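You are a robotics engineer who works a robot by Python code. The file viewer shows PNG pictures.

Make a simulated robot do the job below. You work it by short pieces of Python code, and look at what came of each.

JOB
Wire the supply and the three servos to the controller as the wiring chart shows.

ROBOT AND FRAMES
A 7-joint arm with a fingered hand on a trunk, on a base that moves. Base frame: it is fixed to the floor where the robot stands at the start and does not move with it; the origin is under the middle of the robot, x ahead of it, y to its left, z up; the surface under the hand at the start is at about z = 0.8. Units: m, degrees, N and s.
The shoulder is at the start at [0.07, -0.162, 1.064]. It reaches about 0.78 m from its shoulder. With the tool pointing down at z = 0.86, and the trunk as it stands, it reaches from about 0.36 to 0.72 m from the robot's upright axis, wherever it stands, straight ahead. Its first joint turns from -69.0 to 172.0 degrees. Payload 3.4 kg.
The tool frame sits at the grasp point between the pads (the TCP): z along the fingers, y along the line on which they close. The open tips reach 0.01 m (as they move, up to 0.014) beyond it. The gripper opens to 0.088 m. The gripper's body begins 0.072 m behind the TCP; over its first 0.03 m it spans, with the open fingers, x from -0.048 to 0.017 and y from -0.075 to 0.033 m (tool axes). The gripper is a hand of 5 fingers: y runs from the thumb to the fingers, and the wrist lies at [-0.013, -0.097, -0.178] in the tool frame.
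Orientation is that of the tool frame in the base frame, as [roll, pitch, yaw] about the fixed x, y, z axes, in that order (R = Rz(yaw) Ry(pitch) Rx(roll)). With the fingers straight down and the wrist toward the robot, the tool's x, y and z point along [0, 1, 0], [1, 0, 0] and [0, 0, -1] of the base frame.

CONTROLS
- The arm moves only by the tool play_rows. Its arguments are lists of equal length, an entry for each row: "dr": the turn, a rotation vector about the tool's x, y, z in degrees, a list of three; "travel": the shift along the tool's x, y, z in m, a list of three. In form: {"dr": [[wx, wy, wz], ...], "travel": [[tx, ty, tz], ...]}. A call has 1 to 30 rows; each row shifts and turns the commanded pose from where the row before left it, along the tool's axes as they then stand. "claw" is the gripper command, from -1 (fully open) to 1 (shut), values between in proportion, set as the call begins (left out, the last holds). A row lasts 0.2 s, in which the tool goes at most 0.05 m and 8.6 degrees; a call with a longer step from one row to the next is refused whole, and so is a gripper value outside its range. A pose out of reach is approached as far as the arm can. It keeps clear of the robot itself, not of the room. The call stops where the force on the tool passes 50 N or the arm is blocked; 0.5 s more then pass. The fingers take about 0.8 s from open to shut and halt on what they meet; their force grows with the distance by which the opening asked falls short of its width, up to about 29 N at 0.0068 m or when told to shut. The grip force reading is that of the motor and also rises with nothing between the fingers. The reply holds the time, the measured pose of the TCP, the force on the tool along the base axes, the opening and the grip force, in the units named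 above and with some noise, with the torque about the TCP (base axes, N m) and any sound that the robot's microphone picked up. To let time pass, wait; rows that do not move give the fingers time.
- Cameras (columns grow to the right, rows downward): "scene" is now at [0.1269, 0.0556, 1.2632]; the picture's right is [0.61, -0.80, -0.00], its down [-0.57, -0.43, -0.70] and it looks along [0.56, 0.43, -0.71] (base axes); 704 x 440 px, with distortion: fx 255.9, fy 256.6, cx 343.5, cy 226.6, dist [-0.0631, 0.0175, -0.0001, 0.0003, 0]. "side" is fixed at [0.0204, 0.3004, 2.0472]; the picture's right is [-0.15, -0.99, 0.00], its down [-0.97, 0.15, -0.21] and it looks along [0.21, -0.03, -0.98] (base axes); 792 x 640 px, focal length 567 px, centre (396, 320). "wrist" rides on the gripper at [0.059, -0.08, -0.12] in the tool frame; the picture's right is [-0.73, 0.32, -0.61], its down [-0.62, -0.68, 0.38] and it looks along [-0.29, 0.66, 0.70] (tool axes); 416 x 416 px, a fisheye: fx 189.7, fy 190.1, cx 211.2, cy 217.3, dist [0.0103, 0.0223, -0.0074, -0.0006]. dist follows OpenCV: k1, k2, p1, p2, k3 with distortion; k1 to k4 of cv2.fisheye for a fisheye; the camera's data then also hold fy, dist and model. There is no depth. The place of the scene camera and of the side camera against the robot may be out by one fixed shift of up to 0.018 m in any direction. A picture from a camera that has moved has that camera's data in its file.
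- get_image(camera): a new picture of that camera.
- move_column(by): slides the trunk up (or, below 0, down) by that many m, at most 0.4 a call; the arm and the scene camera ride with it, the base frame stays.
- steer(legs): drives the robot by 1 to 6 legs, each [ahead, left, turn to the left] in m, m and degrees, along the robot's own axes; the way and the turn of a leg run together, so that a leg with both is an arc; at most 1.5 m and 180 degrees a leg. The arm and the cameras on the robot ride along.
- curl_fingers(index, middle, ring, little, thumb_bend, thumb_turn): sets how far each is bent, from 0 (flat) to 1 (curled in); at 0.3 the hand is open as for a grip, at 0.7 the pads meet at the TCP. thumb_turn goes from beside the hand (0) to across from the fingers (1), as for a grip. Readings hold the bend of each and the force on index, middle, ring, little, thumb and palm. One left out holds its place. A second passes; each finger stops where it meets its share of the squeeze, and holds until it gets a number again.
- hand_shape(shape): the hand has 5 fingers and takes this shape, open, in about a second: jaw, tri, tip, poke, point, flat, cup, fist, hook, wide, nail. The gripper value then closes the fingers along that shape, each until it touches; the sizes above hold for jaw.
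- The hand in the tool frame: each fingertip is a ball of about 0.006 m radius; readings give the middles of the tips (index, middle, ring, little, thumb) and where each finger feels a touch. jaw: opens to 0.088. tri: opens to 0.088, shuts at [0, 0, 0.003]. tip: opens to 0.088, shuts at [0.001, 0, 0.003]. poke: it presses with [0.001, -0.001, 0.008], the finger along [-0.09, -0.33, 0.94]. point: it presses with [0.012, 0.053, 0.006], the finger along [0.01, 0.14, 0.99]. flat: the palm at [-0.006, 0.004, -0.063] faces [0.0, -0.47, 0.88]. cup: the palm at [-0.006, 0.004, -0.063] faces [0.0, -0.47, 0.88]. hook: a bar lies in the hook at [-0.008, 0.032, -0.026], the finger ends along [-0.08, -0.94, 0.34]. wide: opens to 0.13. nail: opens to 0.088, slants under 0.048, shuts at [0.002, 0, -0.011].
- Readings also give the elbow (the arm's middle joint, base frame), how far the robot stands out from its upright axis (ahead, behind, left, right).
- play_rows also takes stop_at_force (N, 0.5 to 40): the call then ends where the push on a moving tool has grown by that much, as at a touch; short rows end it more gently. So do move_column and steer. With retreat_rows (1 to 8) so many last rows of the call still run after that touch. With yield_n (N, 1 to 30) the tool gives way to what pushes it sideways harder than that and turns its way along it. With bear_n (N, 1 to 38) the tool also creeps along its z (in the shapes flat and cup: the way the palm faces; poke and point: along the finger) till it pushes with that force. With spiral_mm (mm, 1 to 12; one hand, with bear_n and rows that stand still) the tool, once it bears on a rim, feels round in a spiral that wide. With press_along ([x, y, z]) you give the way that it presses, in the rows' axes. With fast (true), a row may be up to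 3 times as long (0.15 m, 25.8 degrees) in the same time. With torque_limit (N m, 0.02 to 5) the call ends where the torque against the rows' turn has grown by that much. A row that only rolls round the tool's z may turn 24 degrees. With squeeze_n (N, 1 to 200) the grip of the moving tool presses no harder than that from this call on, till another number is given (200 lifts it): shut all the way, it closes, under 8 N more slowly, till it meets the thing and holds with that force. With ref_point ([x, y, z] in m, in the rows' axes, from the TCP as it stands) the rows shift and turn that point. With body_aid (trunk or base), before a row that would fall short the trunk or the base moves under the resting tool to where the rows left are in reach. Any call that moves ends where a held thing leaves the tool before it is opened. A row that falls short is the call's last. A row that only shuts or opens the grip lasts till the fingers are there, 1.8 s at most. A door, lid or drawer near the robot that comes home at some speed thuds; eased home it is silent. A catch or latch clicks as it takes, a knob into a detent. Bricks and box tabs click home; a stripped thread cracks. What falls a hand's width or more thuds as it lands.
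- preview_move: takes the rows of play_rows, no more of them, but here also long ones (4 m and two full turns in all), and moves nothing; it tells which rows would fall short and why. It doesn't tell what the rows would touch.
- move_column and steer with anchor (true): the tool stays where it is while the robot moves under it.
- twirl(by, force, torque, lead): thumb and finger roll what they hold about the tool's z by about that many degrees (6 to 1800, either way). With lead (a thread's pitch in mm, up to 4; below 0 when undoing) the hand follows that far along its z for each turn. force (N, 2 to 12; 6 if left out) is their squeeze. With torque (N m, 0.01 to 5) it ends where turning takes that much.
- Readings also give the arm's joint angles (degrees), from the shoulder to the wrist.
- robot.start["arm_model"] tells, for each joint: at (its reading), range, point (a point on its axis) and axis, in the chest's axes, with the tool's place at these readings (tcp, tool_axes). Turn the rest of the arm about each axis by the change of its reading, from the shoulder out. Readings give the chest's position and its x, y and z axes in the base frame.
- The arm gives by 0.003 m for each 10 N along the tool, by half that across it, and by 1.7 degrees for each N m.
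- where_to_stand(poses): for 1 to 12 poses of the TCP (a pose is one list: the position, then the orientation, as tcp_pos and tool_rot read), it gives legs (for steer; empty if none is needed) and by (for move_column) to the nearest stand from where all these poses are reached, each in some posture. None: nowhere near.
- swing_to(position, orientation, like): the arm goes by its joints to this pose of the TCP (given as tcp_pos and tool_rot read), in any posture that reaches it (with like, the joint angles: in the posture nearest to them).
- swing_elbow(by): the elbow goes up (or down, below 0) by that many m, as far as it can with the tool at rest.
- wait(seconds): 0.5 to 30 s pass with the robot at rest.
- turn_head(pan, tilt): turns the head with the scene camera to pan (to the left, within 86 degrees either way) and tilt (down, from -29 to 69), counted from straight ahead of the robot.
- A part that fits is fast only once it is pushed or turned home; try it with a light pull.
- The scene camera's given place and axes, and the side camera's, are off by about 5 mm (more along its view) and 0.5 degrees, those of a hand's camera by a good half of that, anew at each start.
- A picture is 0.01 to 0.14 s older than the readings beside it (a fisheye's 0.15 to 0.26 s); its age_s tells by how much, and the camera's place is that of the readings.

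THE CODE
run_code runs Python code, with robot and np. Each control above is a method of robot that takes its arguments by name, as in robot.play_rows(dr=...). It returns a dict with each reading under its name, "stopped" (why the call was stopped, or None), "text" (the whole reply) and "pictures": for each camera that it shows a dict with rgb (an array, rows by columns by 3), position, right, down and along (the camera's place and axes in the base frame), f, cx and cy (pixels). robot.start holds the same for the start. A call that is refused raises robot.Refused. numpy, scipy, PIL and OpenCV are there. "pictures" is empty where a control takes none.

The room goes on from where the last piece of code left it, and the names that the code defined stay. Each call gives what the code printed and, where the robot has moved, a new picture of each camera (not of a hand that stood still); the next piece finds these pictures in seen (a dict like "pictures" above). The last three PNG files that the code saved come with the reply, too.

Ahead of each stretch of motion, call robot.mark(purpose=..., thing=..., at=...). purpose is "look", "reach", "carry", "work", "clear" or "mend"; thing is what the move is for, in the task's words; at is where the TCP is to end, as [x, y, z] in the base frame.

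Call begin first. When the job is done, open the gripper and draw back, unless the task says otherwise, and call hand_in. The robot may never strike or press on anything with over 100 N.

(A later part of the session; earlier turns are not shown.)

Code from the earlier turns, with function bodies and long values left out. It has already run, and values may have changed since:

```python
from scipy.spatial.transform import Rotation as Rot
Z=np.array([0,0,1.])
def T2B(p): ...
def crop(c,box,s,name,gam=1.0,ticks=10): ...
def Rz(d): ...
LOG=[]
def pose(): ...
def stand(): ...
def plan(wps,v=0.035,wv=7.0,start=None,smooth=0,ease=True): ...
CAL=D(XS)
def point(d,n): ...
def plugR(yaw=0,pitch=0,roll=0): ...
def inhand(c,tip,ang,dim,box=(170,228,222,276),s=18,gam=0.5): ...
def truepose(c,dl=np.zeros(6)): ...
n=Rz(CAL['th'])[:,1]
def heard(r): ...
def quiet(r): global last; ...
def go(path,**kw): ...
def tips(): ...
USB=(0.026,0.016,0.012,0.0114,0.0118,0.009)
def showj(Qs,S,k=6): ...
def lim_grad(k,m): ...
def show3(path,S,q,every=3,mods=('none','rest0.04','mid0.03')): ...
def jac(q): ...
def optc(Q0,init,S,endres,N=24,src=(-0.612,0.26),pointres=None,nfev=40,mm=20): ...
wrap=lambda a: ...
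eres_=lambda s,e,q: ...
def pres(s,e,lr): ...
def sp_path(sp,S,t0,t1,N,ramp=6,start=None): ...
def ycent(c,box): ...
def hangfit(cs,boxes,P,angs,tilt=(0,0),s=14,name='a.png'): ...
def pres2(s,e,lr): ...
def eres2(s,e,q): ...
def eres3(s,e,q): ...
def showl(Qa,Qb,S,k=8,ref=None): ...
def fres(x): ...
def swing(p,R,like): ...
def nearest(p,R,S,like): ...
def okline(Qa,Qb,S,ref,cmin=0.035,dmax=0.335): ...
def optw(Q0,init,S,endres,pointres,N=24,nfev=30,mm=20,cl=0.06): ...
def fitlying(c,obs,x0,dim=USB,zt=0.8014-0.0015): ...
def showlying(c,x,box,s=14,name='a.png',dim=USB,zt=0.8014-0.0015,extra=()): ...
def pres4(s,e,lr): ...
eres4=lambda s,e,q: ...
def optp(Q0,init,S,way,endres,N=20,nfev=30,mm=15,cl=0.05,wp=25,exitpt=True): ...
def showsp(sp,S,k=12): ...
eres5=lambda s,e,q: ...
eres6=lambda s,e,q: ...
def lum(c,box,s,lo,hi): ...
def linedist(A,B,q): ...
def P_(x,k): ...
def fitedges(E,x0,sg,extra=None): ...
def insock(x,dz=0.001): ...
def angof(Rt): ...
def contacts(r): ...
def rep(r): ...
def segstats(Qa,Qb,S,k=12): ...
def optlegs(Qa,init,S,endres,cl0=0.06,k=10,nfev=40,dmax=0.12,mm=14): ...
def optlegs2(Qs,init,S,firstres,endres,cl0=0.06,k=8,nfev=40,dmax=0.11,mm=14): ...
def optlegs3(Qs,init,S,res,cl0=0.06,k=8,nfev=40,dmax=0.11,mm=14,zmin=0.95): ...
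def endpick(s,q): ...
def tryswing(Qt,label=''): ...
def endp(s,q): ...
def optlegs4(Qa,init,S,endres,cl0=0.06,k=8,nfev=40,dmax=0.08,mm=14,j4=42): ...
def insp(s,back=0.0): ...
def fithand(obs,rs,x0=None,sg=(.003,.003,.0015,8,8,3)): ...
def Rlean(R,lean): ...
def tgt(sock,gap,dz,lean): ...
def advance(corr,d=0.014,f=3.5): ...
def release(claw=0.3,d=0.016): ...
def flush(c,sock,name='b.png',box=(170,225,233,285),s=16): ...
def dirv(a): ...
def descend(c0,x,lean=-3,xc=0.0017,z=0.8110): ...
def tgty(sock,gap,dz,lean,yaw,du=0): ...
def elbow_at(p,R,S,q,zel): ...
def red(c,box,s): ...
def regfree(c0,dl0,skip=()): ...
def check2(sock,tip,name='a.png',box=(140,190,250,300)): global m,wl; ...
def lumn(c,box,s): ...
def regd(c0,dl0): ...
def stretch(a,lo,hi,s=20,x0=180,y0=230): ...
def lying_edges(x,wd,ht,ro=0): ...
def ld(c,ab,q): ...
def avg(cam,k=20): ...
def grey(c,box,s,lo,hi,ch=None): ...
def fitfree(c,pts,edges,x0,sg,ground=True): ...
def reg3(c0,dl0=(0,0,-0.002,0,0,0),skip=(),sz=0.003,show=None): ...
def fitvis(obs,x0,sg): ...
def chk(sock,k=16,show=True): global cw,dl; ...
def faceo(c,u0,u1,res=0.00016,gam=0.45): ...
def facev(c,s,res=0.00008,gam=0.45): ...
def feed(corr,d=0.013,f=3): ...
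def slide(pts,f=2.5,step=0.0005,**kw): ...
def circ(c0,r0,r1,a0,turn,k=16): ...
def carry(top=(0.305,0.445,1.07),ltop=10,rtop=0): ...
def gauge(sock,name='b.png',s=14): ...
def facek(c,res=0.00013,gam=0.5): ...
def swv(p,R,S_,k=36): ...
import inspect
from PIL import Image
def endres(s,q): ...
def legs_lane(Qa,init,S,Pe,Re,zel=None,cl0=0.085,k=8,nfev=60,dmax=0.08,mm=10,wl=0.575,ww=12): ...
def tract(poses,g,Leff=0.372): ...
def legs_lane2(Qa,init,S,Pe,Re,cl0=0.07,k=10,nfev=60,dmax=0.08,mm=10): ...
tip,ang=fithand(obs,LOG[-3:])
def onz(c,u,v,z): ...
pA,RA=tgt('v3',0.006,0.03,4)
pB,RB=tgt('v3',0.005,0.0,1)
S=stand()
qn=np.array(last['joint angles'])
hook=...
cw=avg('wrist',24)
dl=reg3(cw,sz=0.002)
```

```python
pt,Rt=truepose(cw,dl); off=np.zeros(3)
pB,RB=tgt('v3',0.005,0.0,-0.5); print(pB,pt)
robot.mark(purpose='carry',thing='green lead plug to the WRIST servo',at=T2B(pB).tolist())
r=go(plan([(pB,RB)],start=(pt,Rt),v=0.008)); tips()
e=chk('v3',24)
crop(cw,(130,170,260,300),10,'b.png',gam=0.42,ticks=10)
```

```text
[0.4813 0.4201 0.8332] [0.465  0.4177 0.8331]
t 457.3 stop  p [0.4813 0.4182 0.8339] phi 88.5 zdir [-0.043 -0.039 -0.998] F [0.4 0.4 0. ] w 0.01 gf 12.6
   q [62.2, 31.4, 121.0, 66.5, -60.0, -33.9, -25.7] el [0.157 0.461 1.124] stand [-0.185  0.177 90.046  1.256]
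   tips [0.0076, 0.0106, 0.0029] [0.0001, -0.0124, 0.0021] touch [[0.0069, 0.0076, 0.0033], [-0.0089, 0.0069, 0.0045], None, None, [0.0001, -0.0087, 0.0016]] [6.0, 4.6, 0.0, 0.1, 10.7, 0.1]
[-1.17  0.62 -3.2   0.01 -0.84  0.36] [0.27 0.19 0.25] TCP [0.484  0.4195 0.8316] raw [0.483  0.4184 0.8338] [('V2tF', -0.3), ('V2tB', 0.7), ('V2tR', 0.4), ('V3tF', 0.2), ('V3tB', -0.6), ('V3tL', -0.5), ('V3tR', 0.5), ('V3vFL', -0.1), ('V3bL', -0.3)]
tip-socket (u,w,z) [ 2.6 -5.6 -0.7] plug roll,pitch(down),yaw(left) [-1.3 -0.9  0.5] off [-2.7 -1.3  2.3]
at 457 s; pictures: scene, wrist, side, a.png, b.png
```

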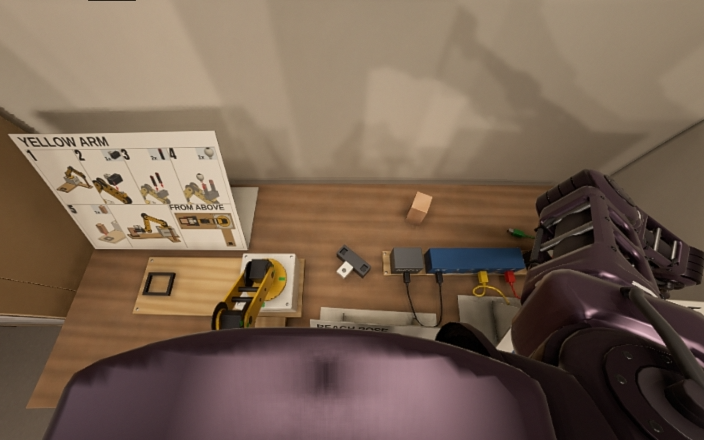

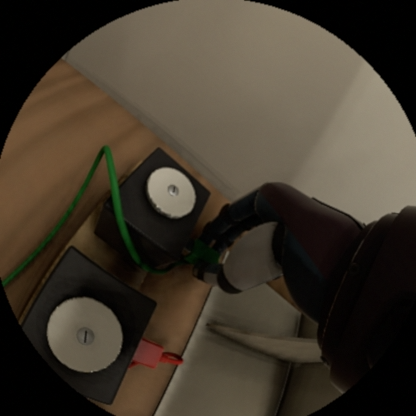

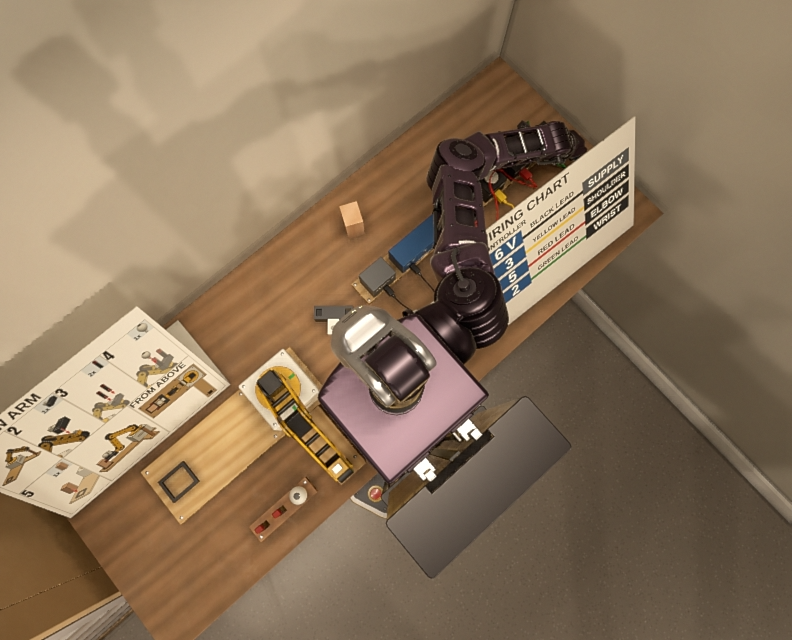

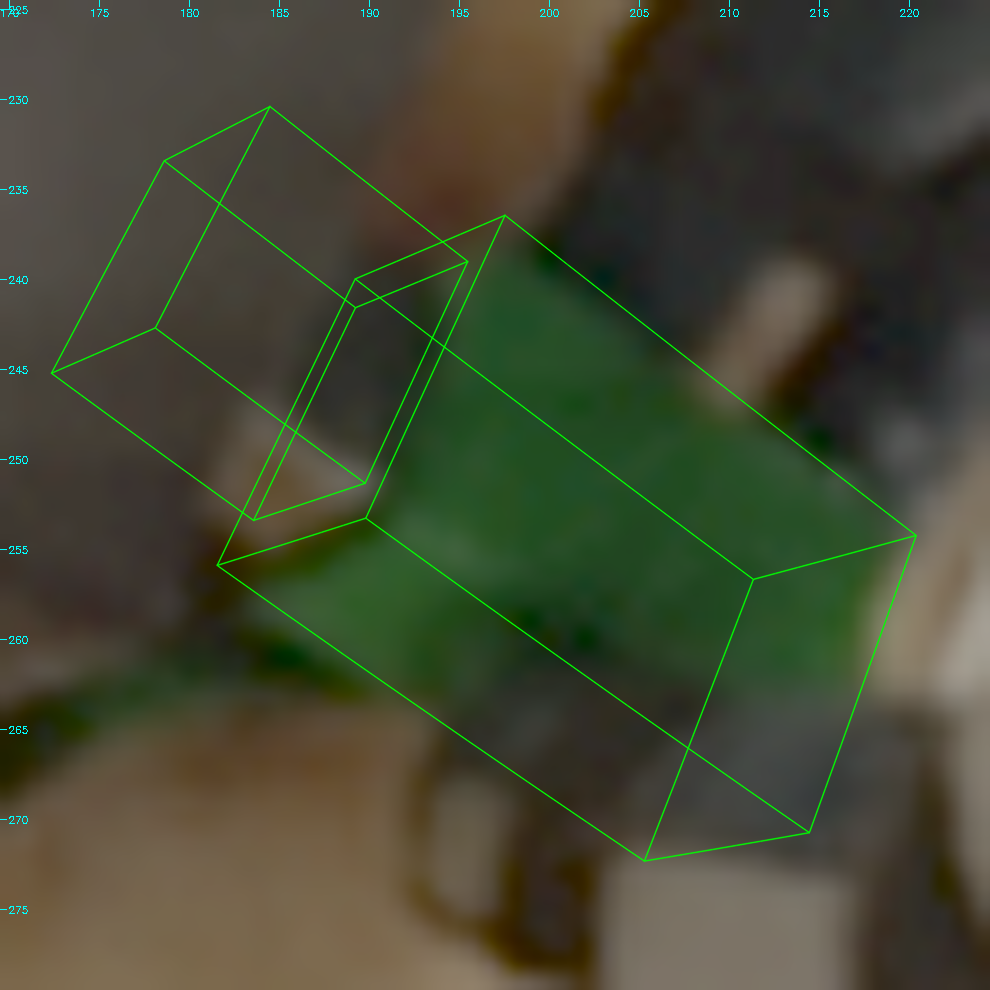

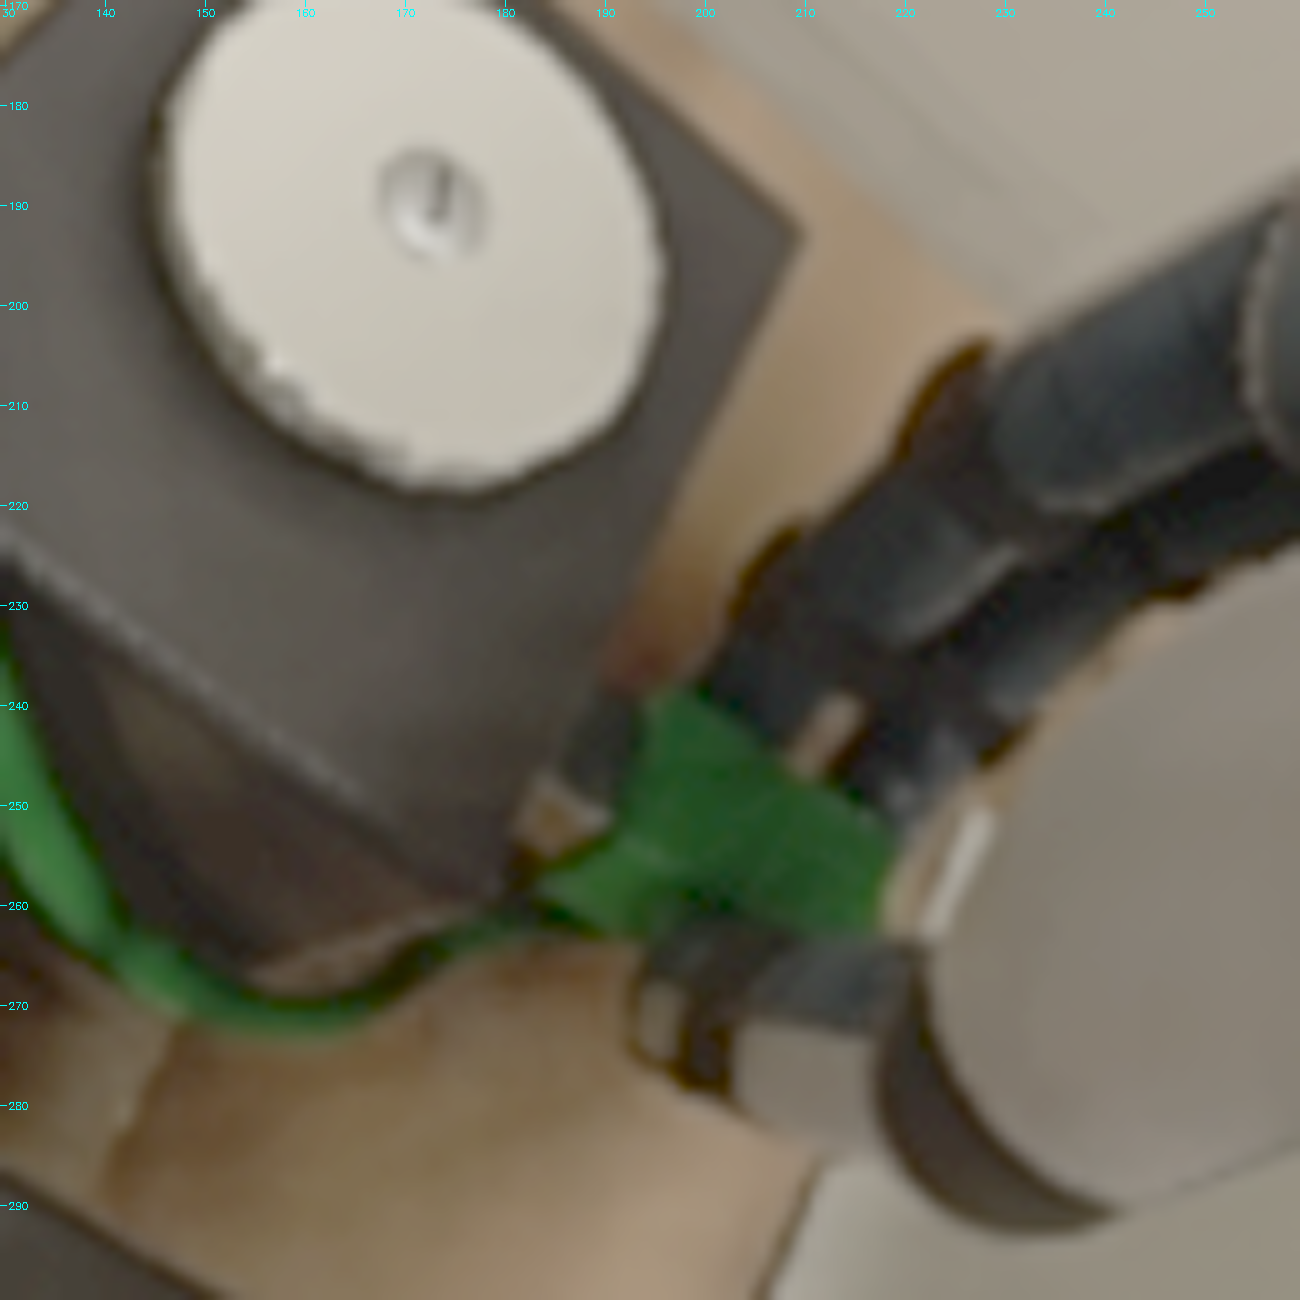

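```python
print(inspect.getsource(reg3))
dl=reg3(cw,sz=0.002,show=True)
```

```text
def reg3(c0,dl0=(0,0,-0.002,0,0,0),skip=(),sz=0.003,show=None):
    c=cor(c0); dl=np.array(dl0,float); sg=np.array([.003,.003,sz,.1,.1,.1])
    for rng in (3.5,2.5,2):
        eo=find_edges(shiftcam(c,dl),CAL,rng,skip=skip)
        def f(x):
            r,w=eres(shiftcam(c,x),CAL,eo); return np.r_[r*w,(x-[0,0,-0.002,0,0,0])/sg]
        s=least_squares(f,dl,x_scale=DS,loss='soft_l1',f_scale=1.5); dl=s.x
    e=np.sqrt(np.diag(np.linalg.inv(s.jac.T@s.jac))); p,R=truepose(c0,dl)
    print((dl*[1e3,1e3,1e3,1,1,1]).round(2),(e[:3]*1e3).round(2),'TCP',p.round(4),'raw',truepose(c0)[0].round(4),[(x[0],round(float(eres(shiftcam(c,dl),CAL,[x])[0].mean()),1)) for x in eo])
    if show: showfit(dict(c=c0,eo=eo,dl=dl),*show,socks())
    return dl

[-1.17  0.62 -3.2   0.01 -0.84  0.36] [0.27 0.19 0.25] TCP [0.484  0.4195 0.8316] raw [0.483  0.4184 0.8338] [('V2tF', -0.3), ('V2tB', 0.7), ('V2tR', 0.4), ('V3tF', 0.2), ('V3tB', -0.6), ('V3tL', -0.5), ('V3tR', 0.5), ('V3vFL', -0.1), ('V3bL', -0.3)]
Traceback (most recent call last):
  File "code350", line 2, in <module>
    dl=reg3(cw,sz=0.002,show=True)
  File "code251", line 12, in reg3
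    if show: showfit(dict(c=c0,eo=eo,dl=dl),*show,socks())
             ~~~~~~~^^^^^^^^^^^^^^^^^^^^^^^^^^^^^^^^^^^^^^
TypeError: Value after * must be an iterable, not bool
at 457 s; pictures: none, as the robot has not moved
```

```python
dl=reg3(cw,sz=0.002,show=((20,135,230,410),5,'a.png'))
```

```text
[-1.17  0.62 -3.2   0.01 -0.84  0.36] [0.27 0.19 0.25] TCP [0.484  0.4195 0.8316] raw [0.483  0.4184 0.8338] [('V2tF', -0.3), ('V2tB', 0.7), ('V2tR', 0.4), ('V3tF', 0.2), ('V3tB', -0.6), ('V3tL', -0.5), ('V3tR', 0.5), ('V3vFL', -0.1), ('V3bL', -0.3)]
at 457 s; pictures: a.png
```

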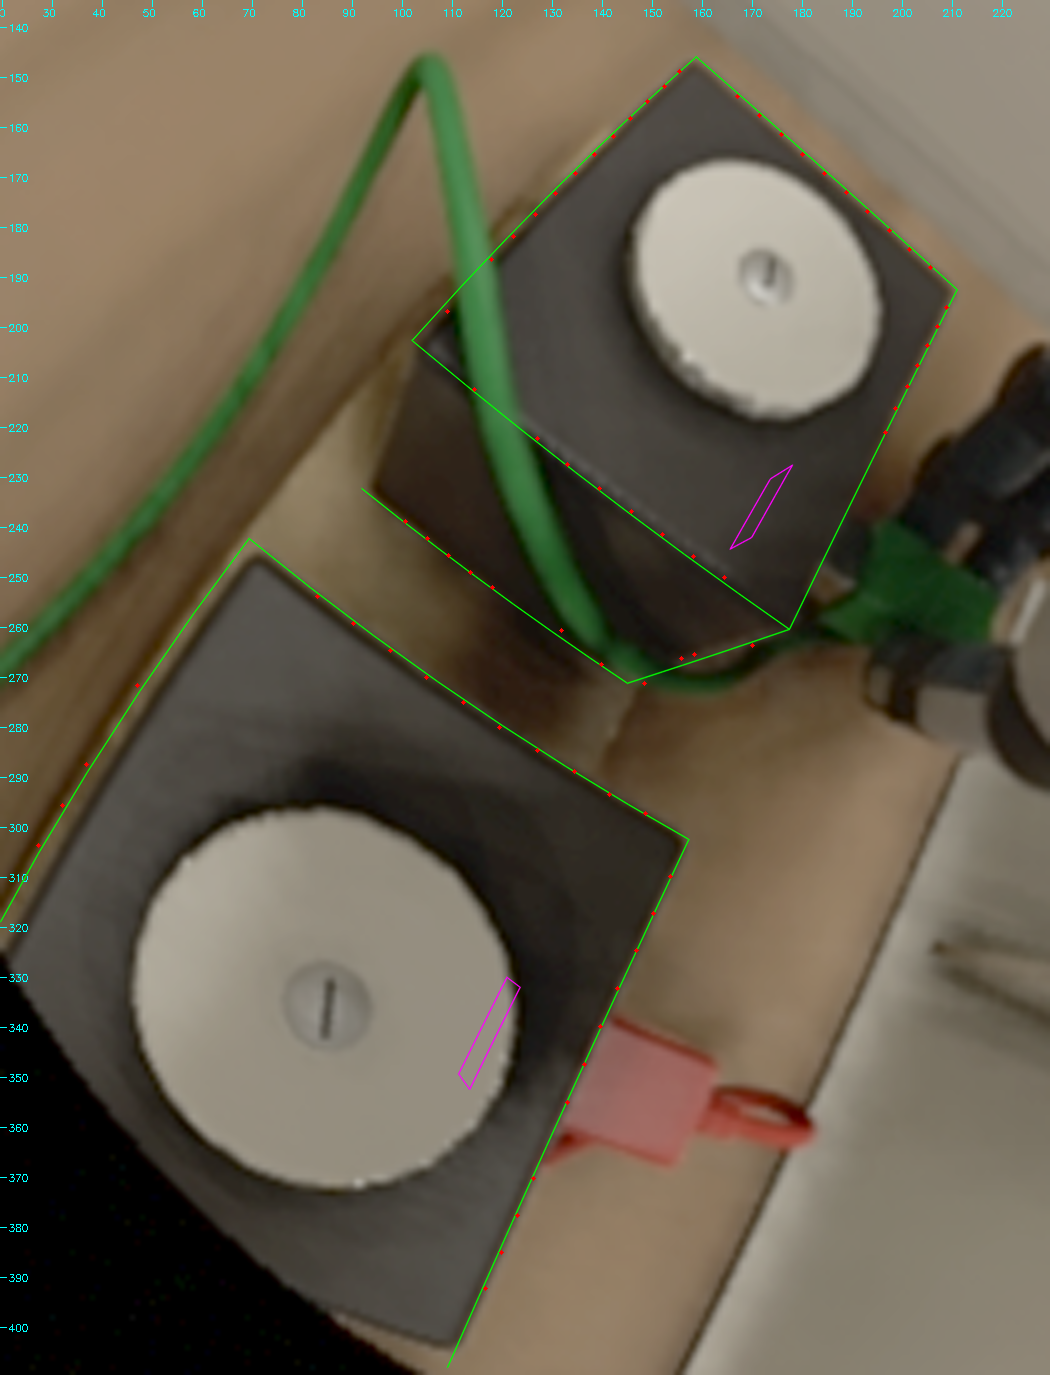

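```python
d1=reg3(cw,dl0=(-0.002,0,-0.001,0,0,0),sz=0.002,skip=('V2tB','V3vFL'))
d2=reg3(cw,dl0=tuple(d1),sz=0.002,skip=('V3vFL',),show=((20,135,230,410),5,'a.png'))
for d_ in (d1,d2):
    pt,Rt=truepose(cw,d_); print(((pt+Rt@tip-point(CAL,'v3'))*1000).round(1))
print({k:round(float(v),4) for k,v in CAL.items() if not k.startswith(('st','sc','sd','w_','sh'))})
```

```text
[-0.35  1.46 -1.15  0.07 -0.08 -0.07] [0.2  0.22 0.23] TCP [0.4828 0.4199 0.8326] raw [0.483  0.4184 0.8338] [('V2tF', 0.1), ('V2tR', 0.4), ('V3tF', 0.1), ('V3tB', 0.3), ('V3tL', -0.8), ('V3tR', 0.1), ('V3vBL', 0.7), ('V3bL', 0.4)]
[-0.29  1.35 -1.37  0.08 -0.11 -0.02] [0.2  0.2  0.18] TCP [0.4829 0.4199 0.8325] raw [0.483  0.4184 0.8338] [('V2tF', 0.1), ('V2tB', 0.1), ('V2tR', 0.5), ('V3tF', 0.2), ('V3tB', 0.2), ('V3tL', -0.8), ('V3tR', 0.2), ('V3vBL', 0.8), ('V3bL', 0.3)]
[ 1.5 -5.2  0.4]
[ 1.6 -5.2  0.2]
{'th': 0.5157, 'w0': 0.4498, 'hb': 0.811, 's0': -0.0598, 's1': 0.0052, 'ds': 0.0483, 'hs': 0.8639, 'c0': 0.0266, 'c1': 0.2477, 'dc': 0.0486, 'hc': 0.8611, 'v0': 0.3154, 'vp': 0.0822, 'vw': 0.0572, 'dv': 0.0489, 'hv': 0.862, 'zs': 0.8297, 'k6': 0.0474, 'k1': 0.0894, 'kp': 0.0334, 'hh': 0.871, 'bh': 0.0243, 'b1u': 0.4276, 'b1w': 0.6548, 'b2u': 0.4463, 'b2w': 0.6032, 'zt': 0.8014, 'fs': 0.0004}
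at 457 s; pictures: a.png
```

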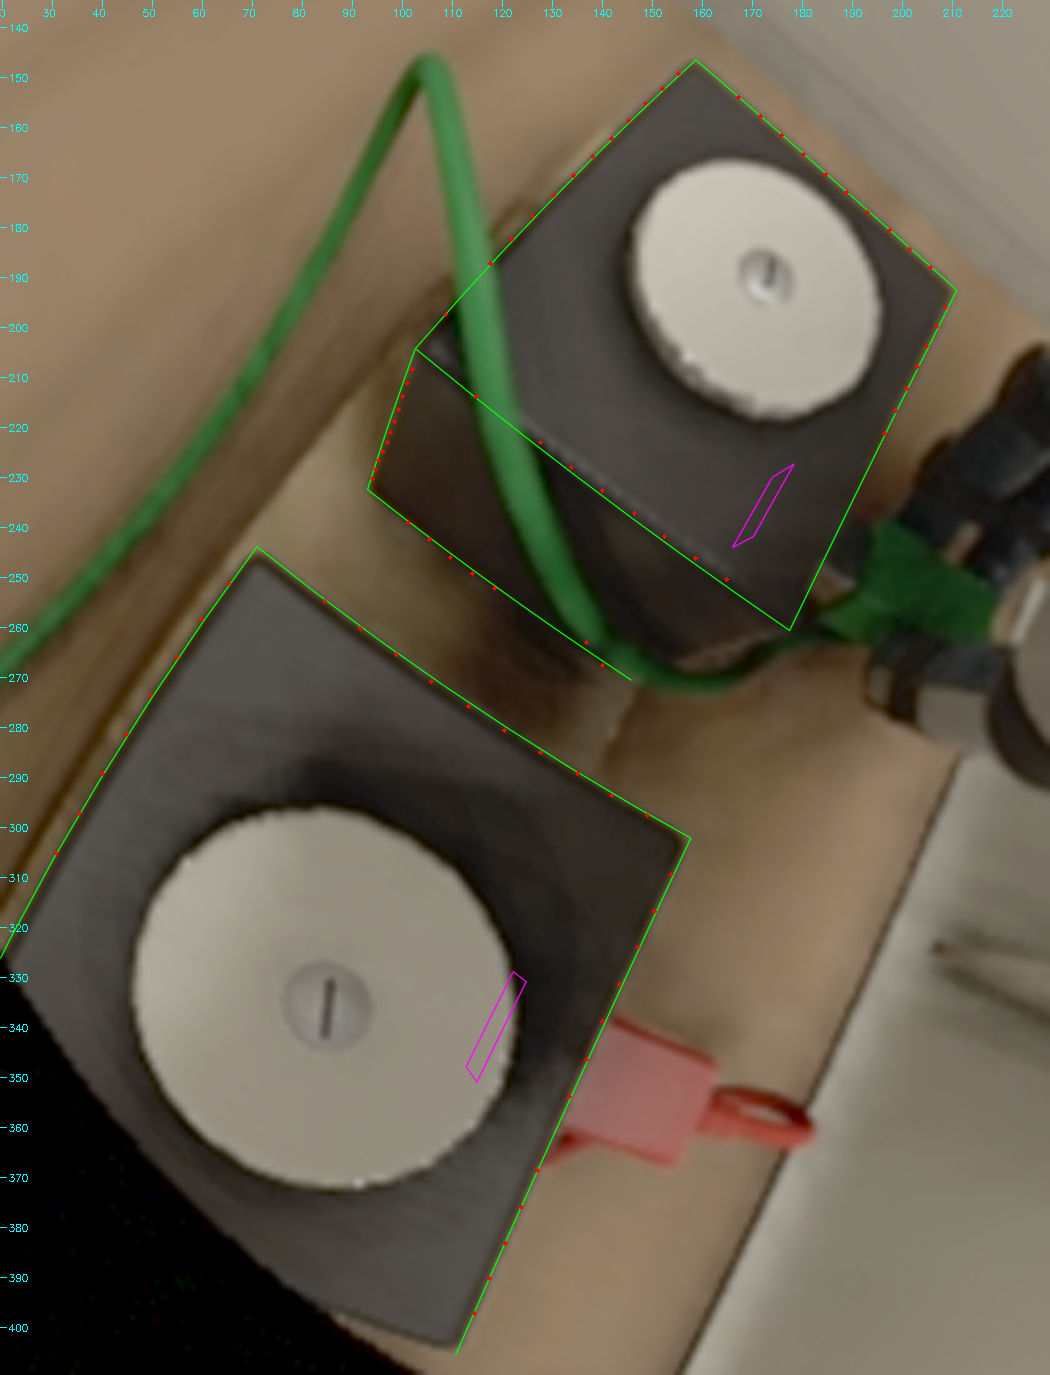

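```python
dl=d2
robot.mark(purpose='work',thing='green lead plug into the WRIST servo',at=T2B(point(CAL,'v3')-n*0.015+Z*0.003).tolist())
r=feed([-0.0014,0,0.0004]); tips()
def chk2(sock,k=24,skip=('V3vFL',),dl0=None):
    global cw,dl
    cw=avg('wrist',k); dl=reg3(cw,dl0=tuple(dl if dl0 is None else dl0),sz=0.002,skip=skip); pt,Rt=truepose(cw,dl); e=pt+Rt@tip-point(CAL,sock)
    a=Rot.from_matrix(Rz(90+CAL['th']).T@Rt@plugR(*ang)).as_rotvec(degrees=True)
    print('tip-socket (u,w,z)',(e*1000).round(1),'roll,pitch,yaw',a.round(1))
    Image.fromarray(np.hstack([crop(cw,(170,225,225,280),16,None,gam=0.4,ticks=5),inhand(cw,tip,ang,USB,box=(170,225,225,280),s=16,gam=0.4)])).save('a.png'); return e
e=chk2('v3')
```

```text
t 459.4 stop stopped in row 8: the force on the tool  p [0.4808 0.4252 0.8353] phi 88.4 zdir [-0.043 -0.039 -0.998] F [-1.3 -2.6  0.6] w 0.0101 gf 12.5
   q [62.6, 31.0, 120.6, 66.1, -61.4, -33.6, -24.1] el [0.156 0.463 1.127] stand [-0.185  0.177 90.05   1.256]
   tips [0.0068, 0.0092, 0.002] [-0.0002, -0.0134, 0.0018] touch [[0.0067, 0.0069, 0.0029], [-0.0083, 0.0084, 0.0039], None, None, [0.0, -0.0088, 0.0019]] [5.7, 5.2, 0.0, 0.1, 12.1, 0.0]
[-0.22  1.06 -1.72  0.09 -0.38 -0.  ] [0.29 0.22 0.22] TCP [0.482  0.4262 0.8344] raw [0.4814 0.425  0.8357] [('V2tF', 0.1), ('V2tB', 0.1), ('V2tR', 0.2), ('V3tF', 0.1), ('V3tB', 0.2), ('V3tL', -0.8), ('V3tR', 0.1), ('V3vBL', 0.7), ('V3bL', 0.7)]
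tip-socket (u,w,z) [0.7 1.1 2.1] roll,pitch,yaw [-0.8 -0.9  0.1]
at 459 s; pictures: scene, wrist, side, a.png
```

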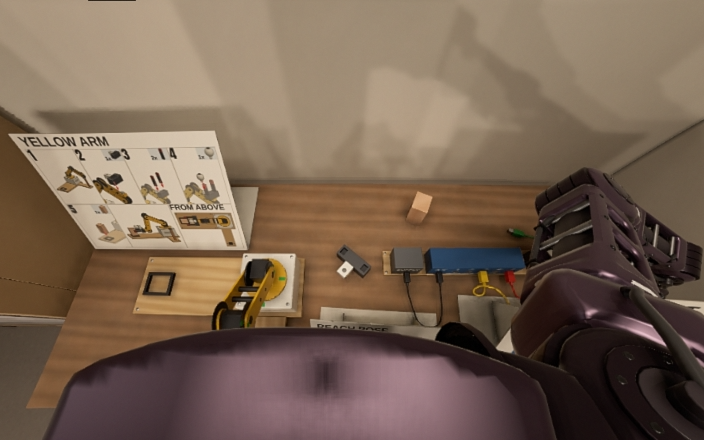

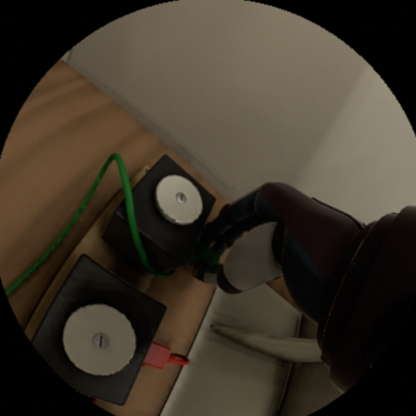

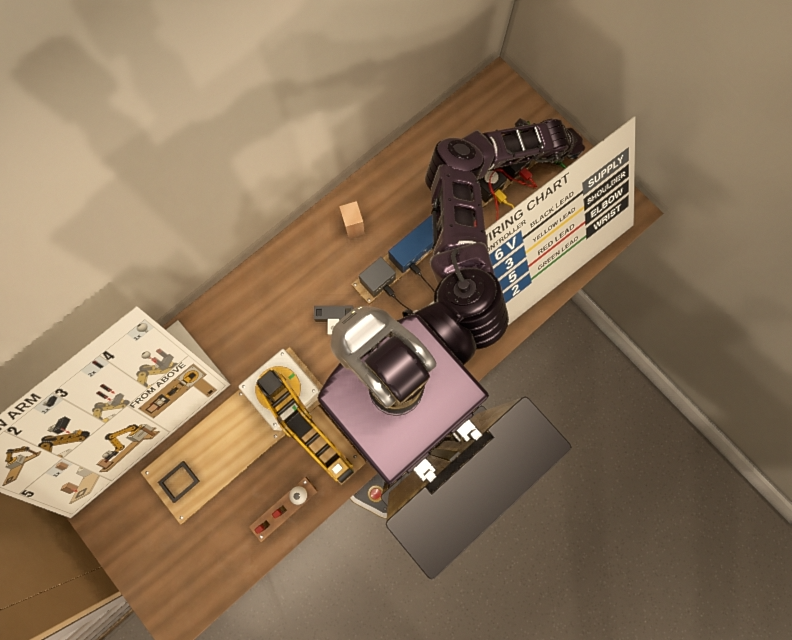

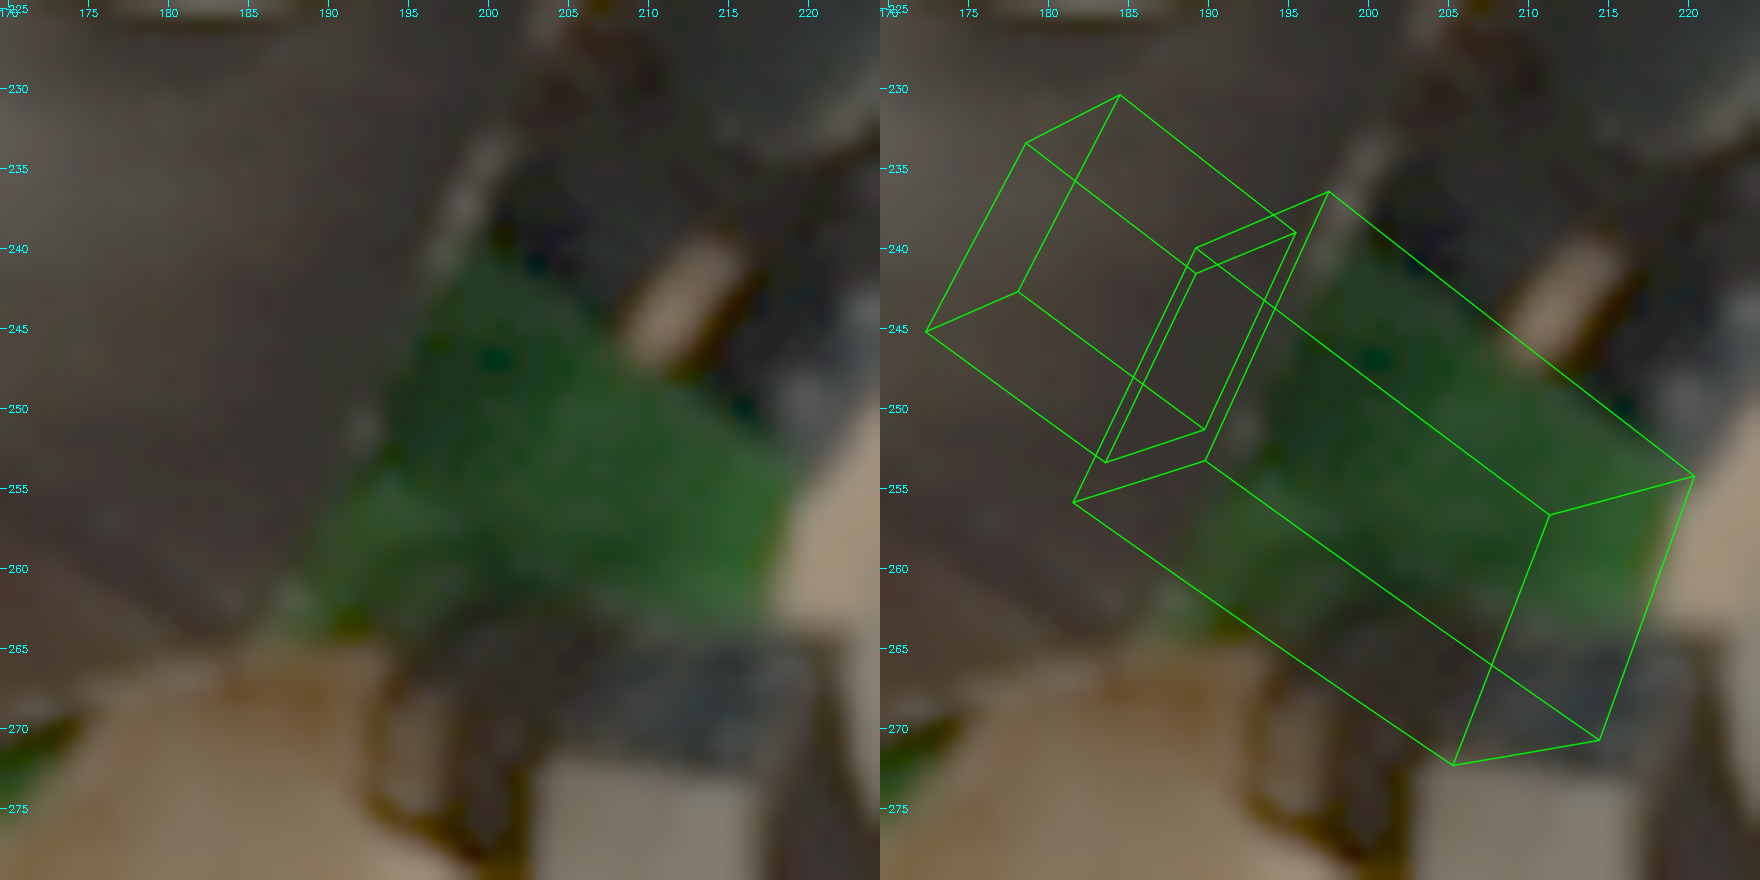

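```python
r=slide([(-0.7,0),(-0.9,-0.3),(-0.9,-0.3),(-0.9,-0.3),(-0.9,-0.3)],f=6,step=0.001,squeeze_n=16); tips(); print(r['wrist_torque'],[l for l in r['text'].split('\n') if 'mean' in l])
e=chk2('v3')
```

```text
t 460.6 stop  p [0.4803 0.4254 0.8369] phi 88.4 zdir [-0.04  -0.041 -0.998] F [-0.4 -4.2  1.6] w 0.0091 gf 15.9
   q [62.8, 30.8, 120.5, 66.2, -61.7, -33.4, -23.6] el [0.155 0.466 1.128] stand [-0.185  0.176 90.038  1.256]
   moved [-0.5  0.2  1.6] []
   tips [0.008, 0.0089, 0.0027] [-0.0002, -0.0134, 0.0018] touch [[0.0073, 0.0069, 0.0026], [-0.0069, 0.0078, 0.0029], None, None, [0.0004, -0.0095, 0.0027]] [7.9, 6.4, 0.0, 0.1, 14.7, 0.1]
[-0.01, 0.0, -0.02] ['mean force: [-4.19, -1.66, 1.59]']
[-0.85  0.8  -2.83  0.08 -0.07 -0.07] [0.19 0.2  0.19] TCP [0.4814 0.4273 0.8346] raw [0.4822 0.4264 0.8374] [('V2tF', -0.0), ('V2tB', 0.2), ('V2tR', -0.0), ('V3tF', 0.1), ('V3tB', 0.2), ('V3tR', -0.1), ('V3vBL', 0.7), ('V3bL', 0.2)]
tip-socket (u,w,z) [0.2 2.2 2.3] roll,pitch,yaw [-0.6 -0.9 -0.1]
at 461 s; pictures: scene, wrist, side, a.png
```

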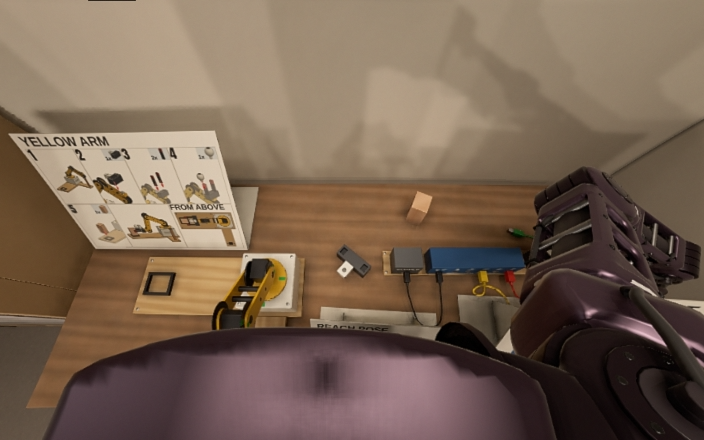

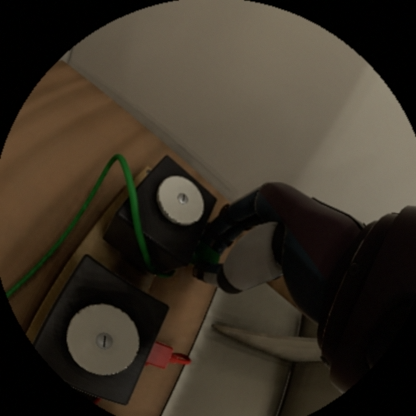

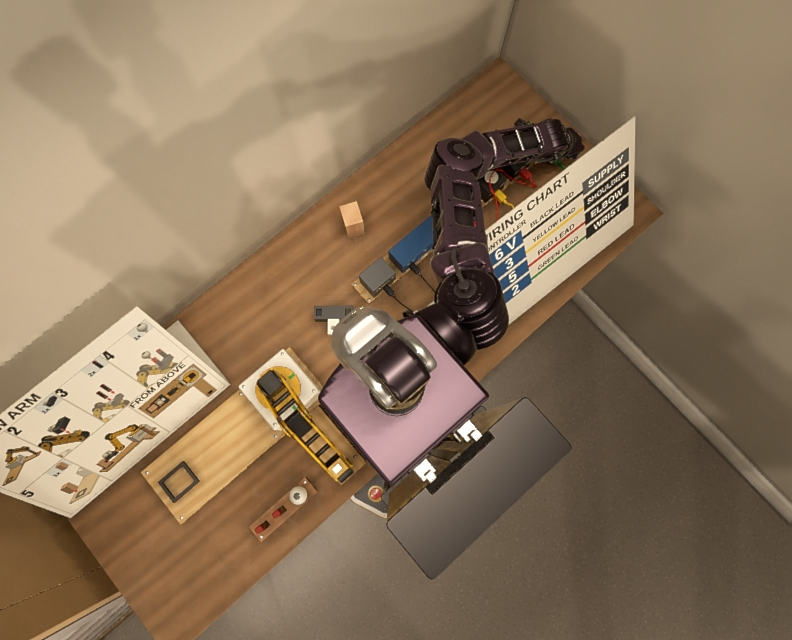

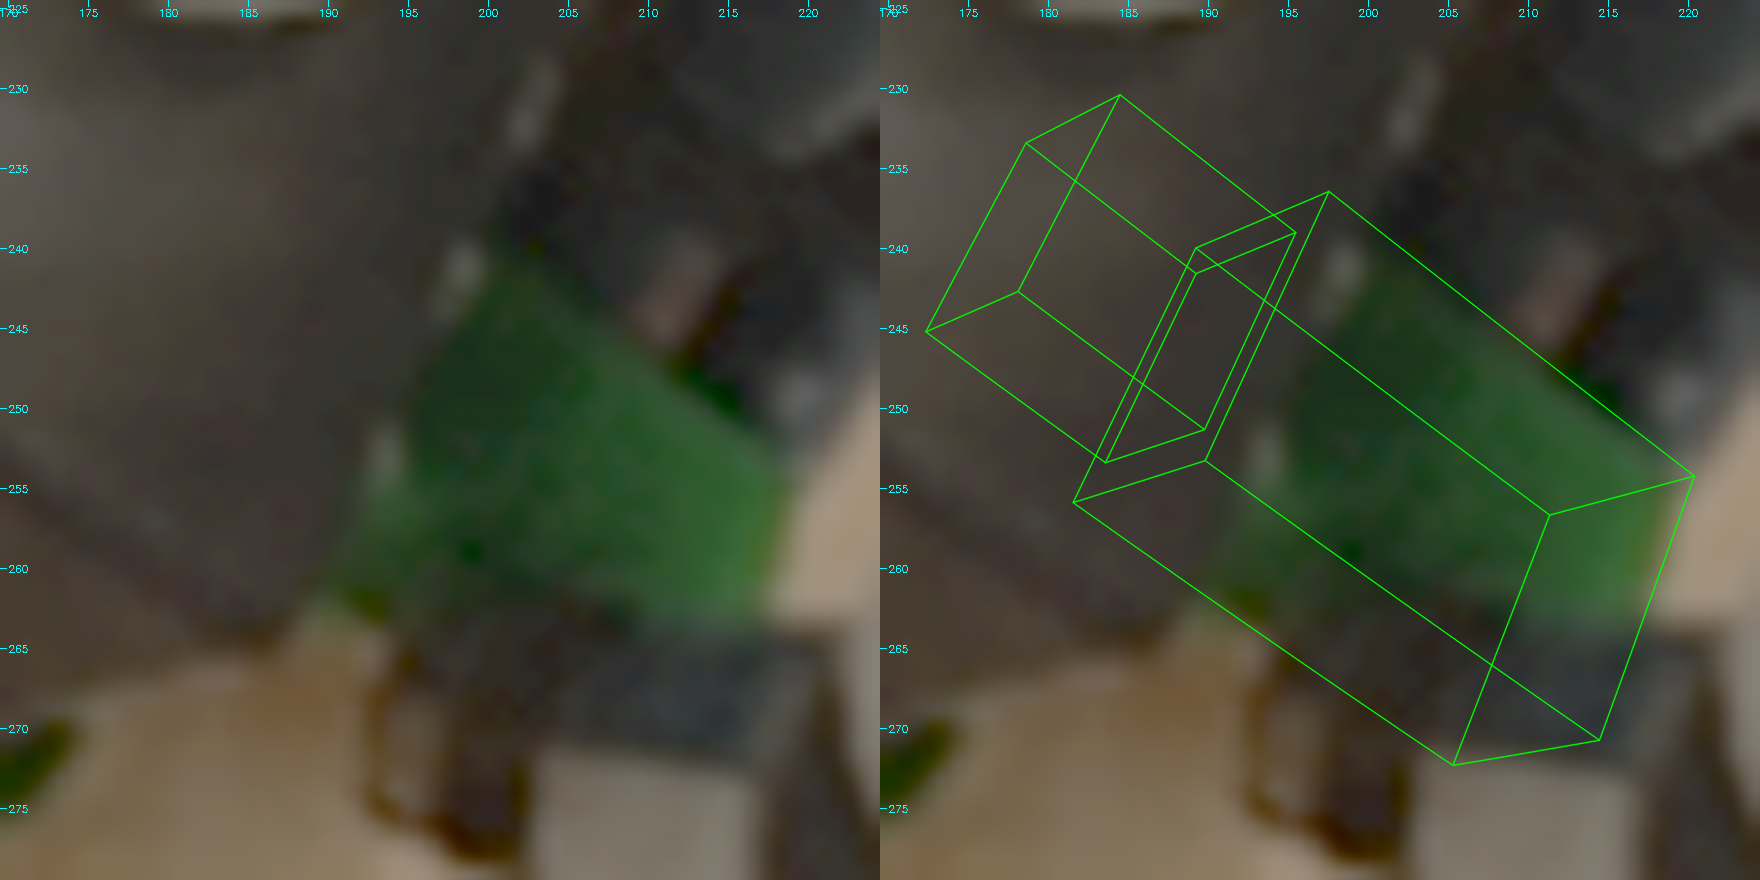

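```python
r=slide([(-0.2,0.6),(-0.2,1.0),(-0.2,1.0),(-0.2,1.0),(-0.2,1.0),(-0.2,1.0)],f=8,step=0.001,squeeze_n=18); tips(); print(r['wrist_torque'],[l for l in r['text'].split('\n') if 'mean' in l])
e=chk2('v3')
```

```text
t 462.1 stop  p [0.4809 0.429  0.8364] phi 88.4 zdir [-0.043 -0.041 -0.998] F [-1.1 -6.5  1.8] w 0.0096 gf 18.1
   q [63.0, 30.6, 120.3, 65.9, -62.7, -33.3, -22.6] el [0.149 0.468 1.128] stand [-0.184  0.175 90.038  1.256]
   moved [ 0.6  3.6 -0.5] []
   tips [0.0062, 0.0084, 0.003] [-0.001, -0.0126, 0.0019] touch [[0.0058, 0.0071, 0.0034], [-0.0081, 0.0077, 0.0031], None, None, [-0.0006, -0.009, 0.0016]] [8.4, 7.4, 0.1, 0.1, 16.4, 0.0]
[-0.02, 0.0, -0.01] ['mean force: [-5.26, -1.78, 1.01]']
[-0.61  0.13 -1.83  0.09 -0.1  -0.03] [0.21 0.21 0.21] TCP [0.4814 0.4303 0.8356] raw [0.4819 0.4301 0.8374] [('V2tF', 0.1), ('V2tB', 0.1), ('V2tR', 0.3), ('V3tB', 0.4), ('V3tL', -0.9), ('V3tR', 0.2), ('V3vBL', 0.7), ('V3bL', 0.2)]
tip-socket (u,w,z) [0.2 5.3 3.3] roll,pitch,yaw [-0.7 -0.8  0. ]
at 462 s; pictures: scene, wrist, side, a.png
```

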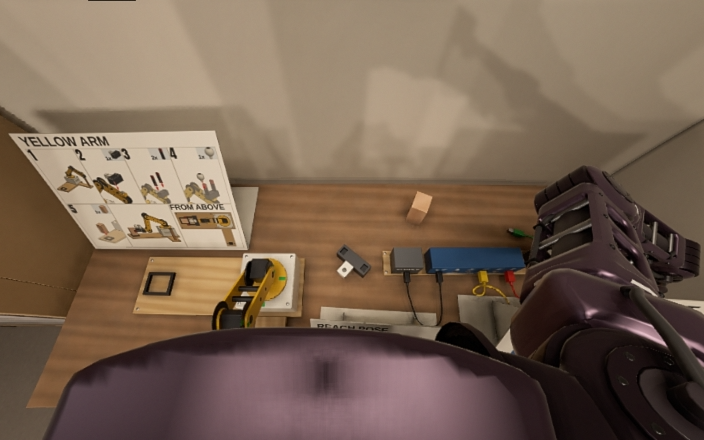

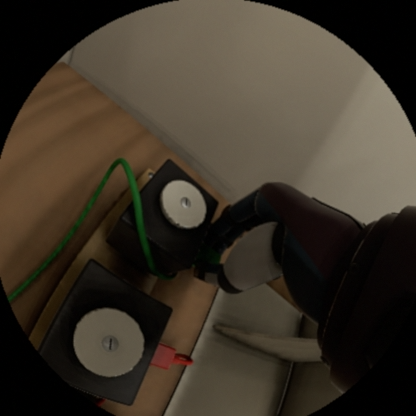

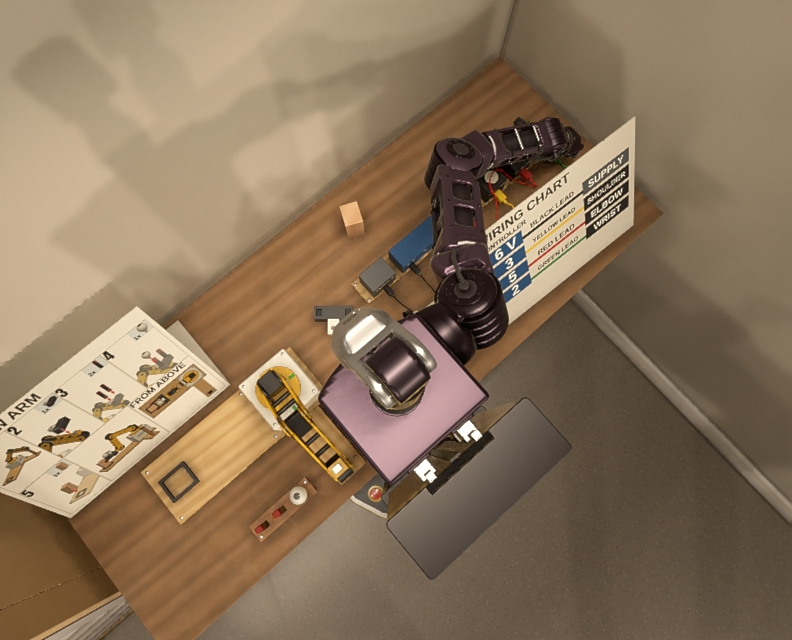

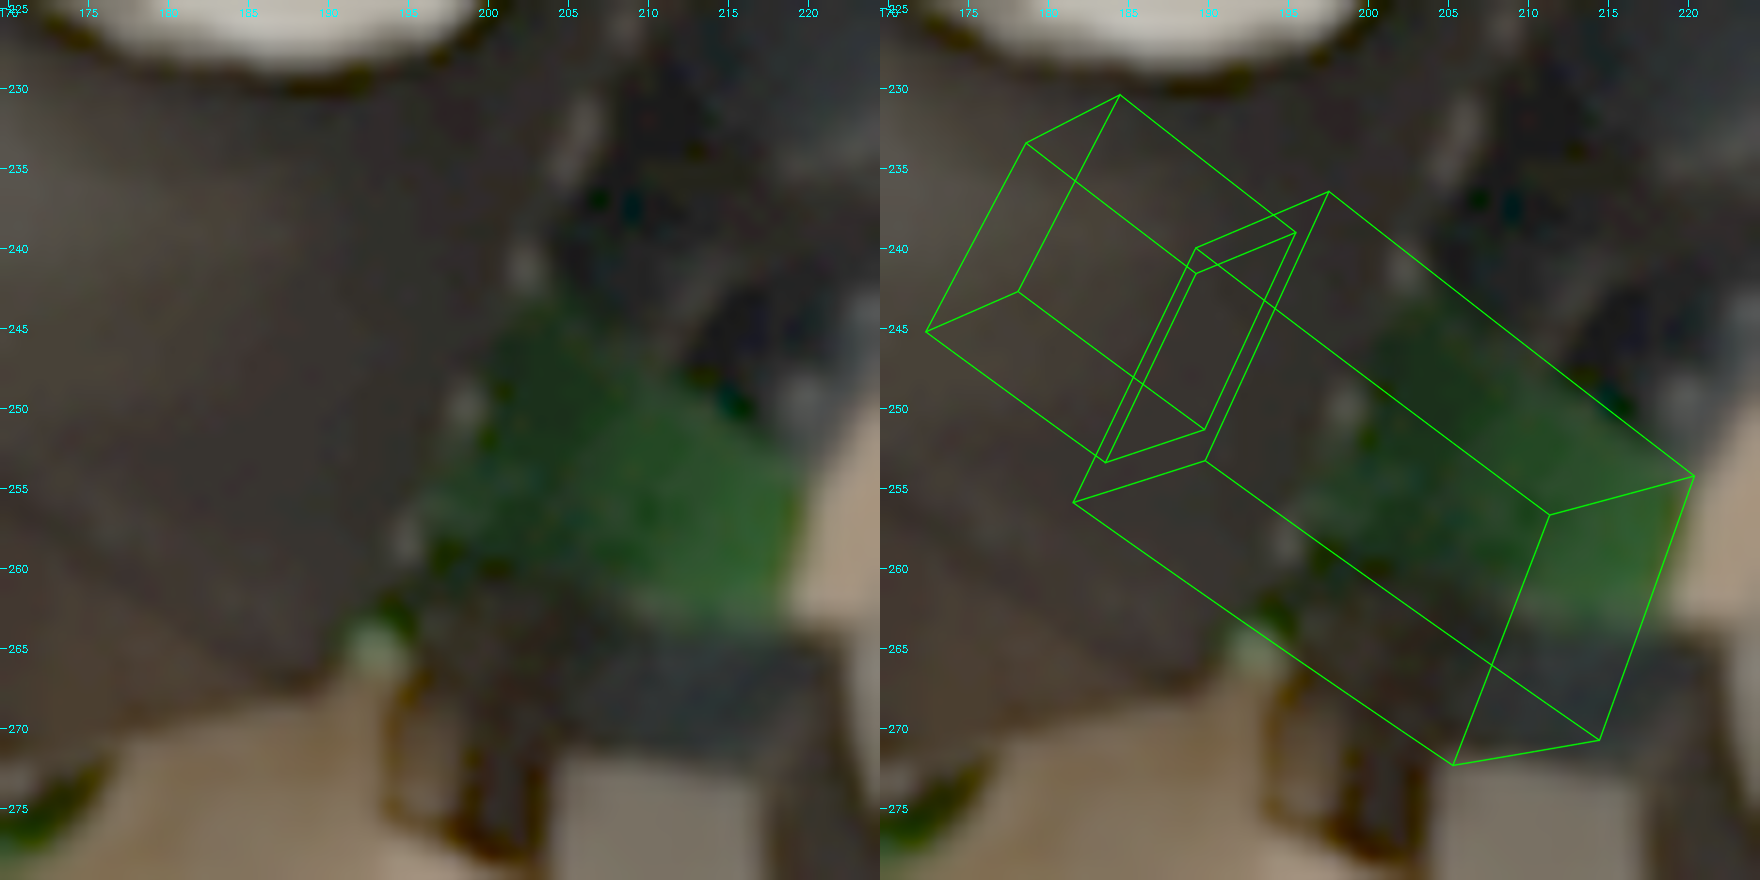

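```python
pre=pose()[0]; pa=(pose()[1].T@n).round(4).tolist()
r=robot.play_rows(dr=[[0,0.8,0]]*4+[[0,0,0]]*6,travel=[[0,0,0]]*10,bear_n=20,press_along=pa,squeeze_n=27); quiet(r)
print(r['stopped'],heard(r),[l for l in r['text'].split('\n') if 'went' in l or 'mean' in l],((pose()[0]-pre)*1000).round(1),r['wrist_torque']); tips()
e=chk2('v3')
```

```text
t 464.2 stop  p [0.4818 0.4343 0.8379] phi 87.6 zdir [-0.038  0.012 -0.999] F [  0.  -18.3  -2. ] w 0.0072 gf 26.3
   q [63.3, 31.0, 120.8, 65.3, -60.2, -33.4, -22.9] el [0.155 0.463 1.13 ] stand [-0.185  0.172 90.025  1.256]
None [] ['mean force: [-14.78, -10.66, -1.83]'] [0.9 5.3 1.5] [-0.02, -0.1, -0.29]
   tips [0.0102, 0.0067, 0.0018] [-0.0051, -0.0123, 0.0022] touch [[0.0099, 0.005, 0.0023], [-0.0083, 0.0081, 0.004], None, None, [-0.0037, -0.0094, 0.002]] [20.4, 13.1, 0.0, 0.1, 26.5, 0.0]
[-0.49  0.21 -1.56  0.01  0.04 -0.18] [0.21 0.21 0.25] TCP [0.4832 0.4367 0.8364] raw [0.484  0.4367 0.8381] [('V2tF', 0.3), ('V2tB', -0.4), ('V2tR', -0.0), ('V3tB', 0.4), ('V3tR', -0.3), ('V3vBL', 0.3), ('V3bL', 0.4)]
tip-socket (u,w,z) [ 2.4 11.7  5.5] roll,pitch,yaw [-0.6 -3.8 -1. ]
at 464 s; pictures: scene, wrist, side, a.png
```

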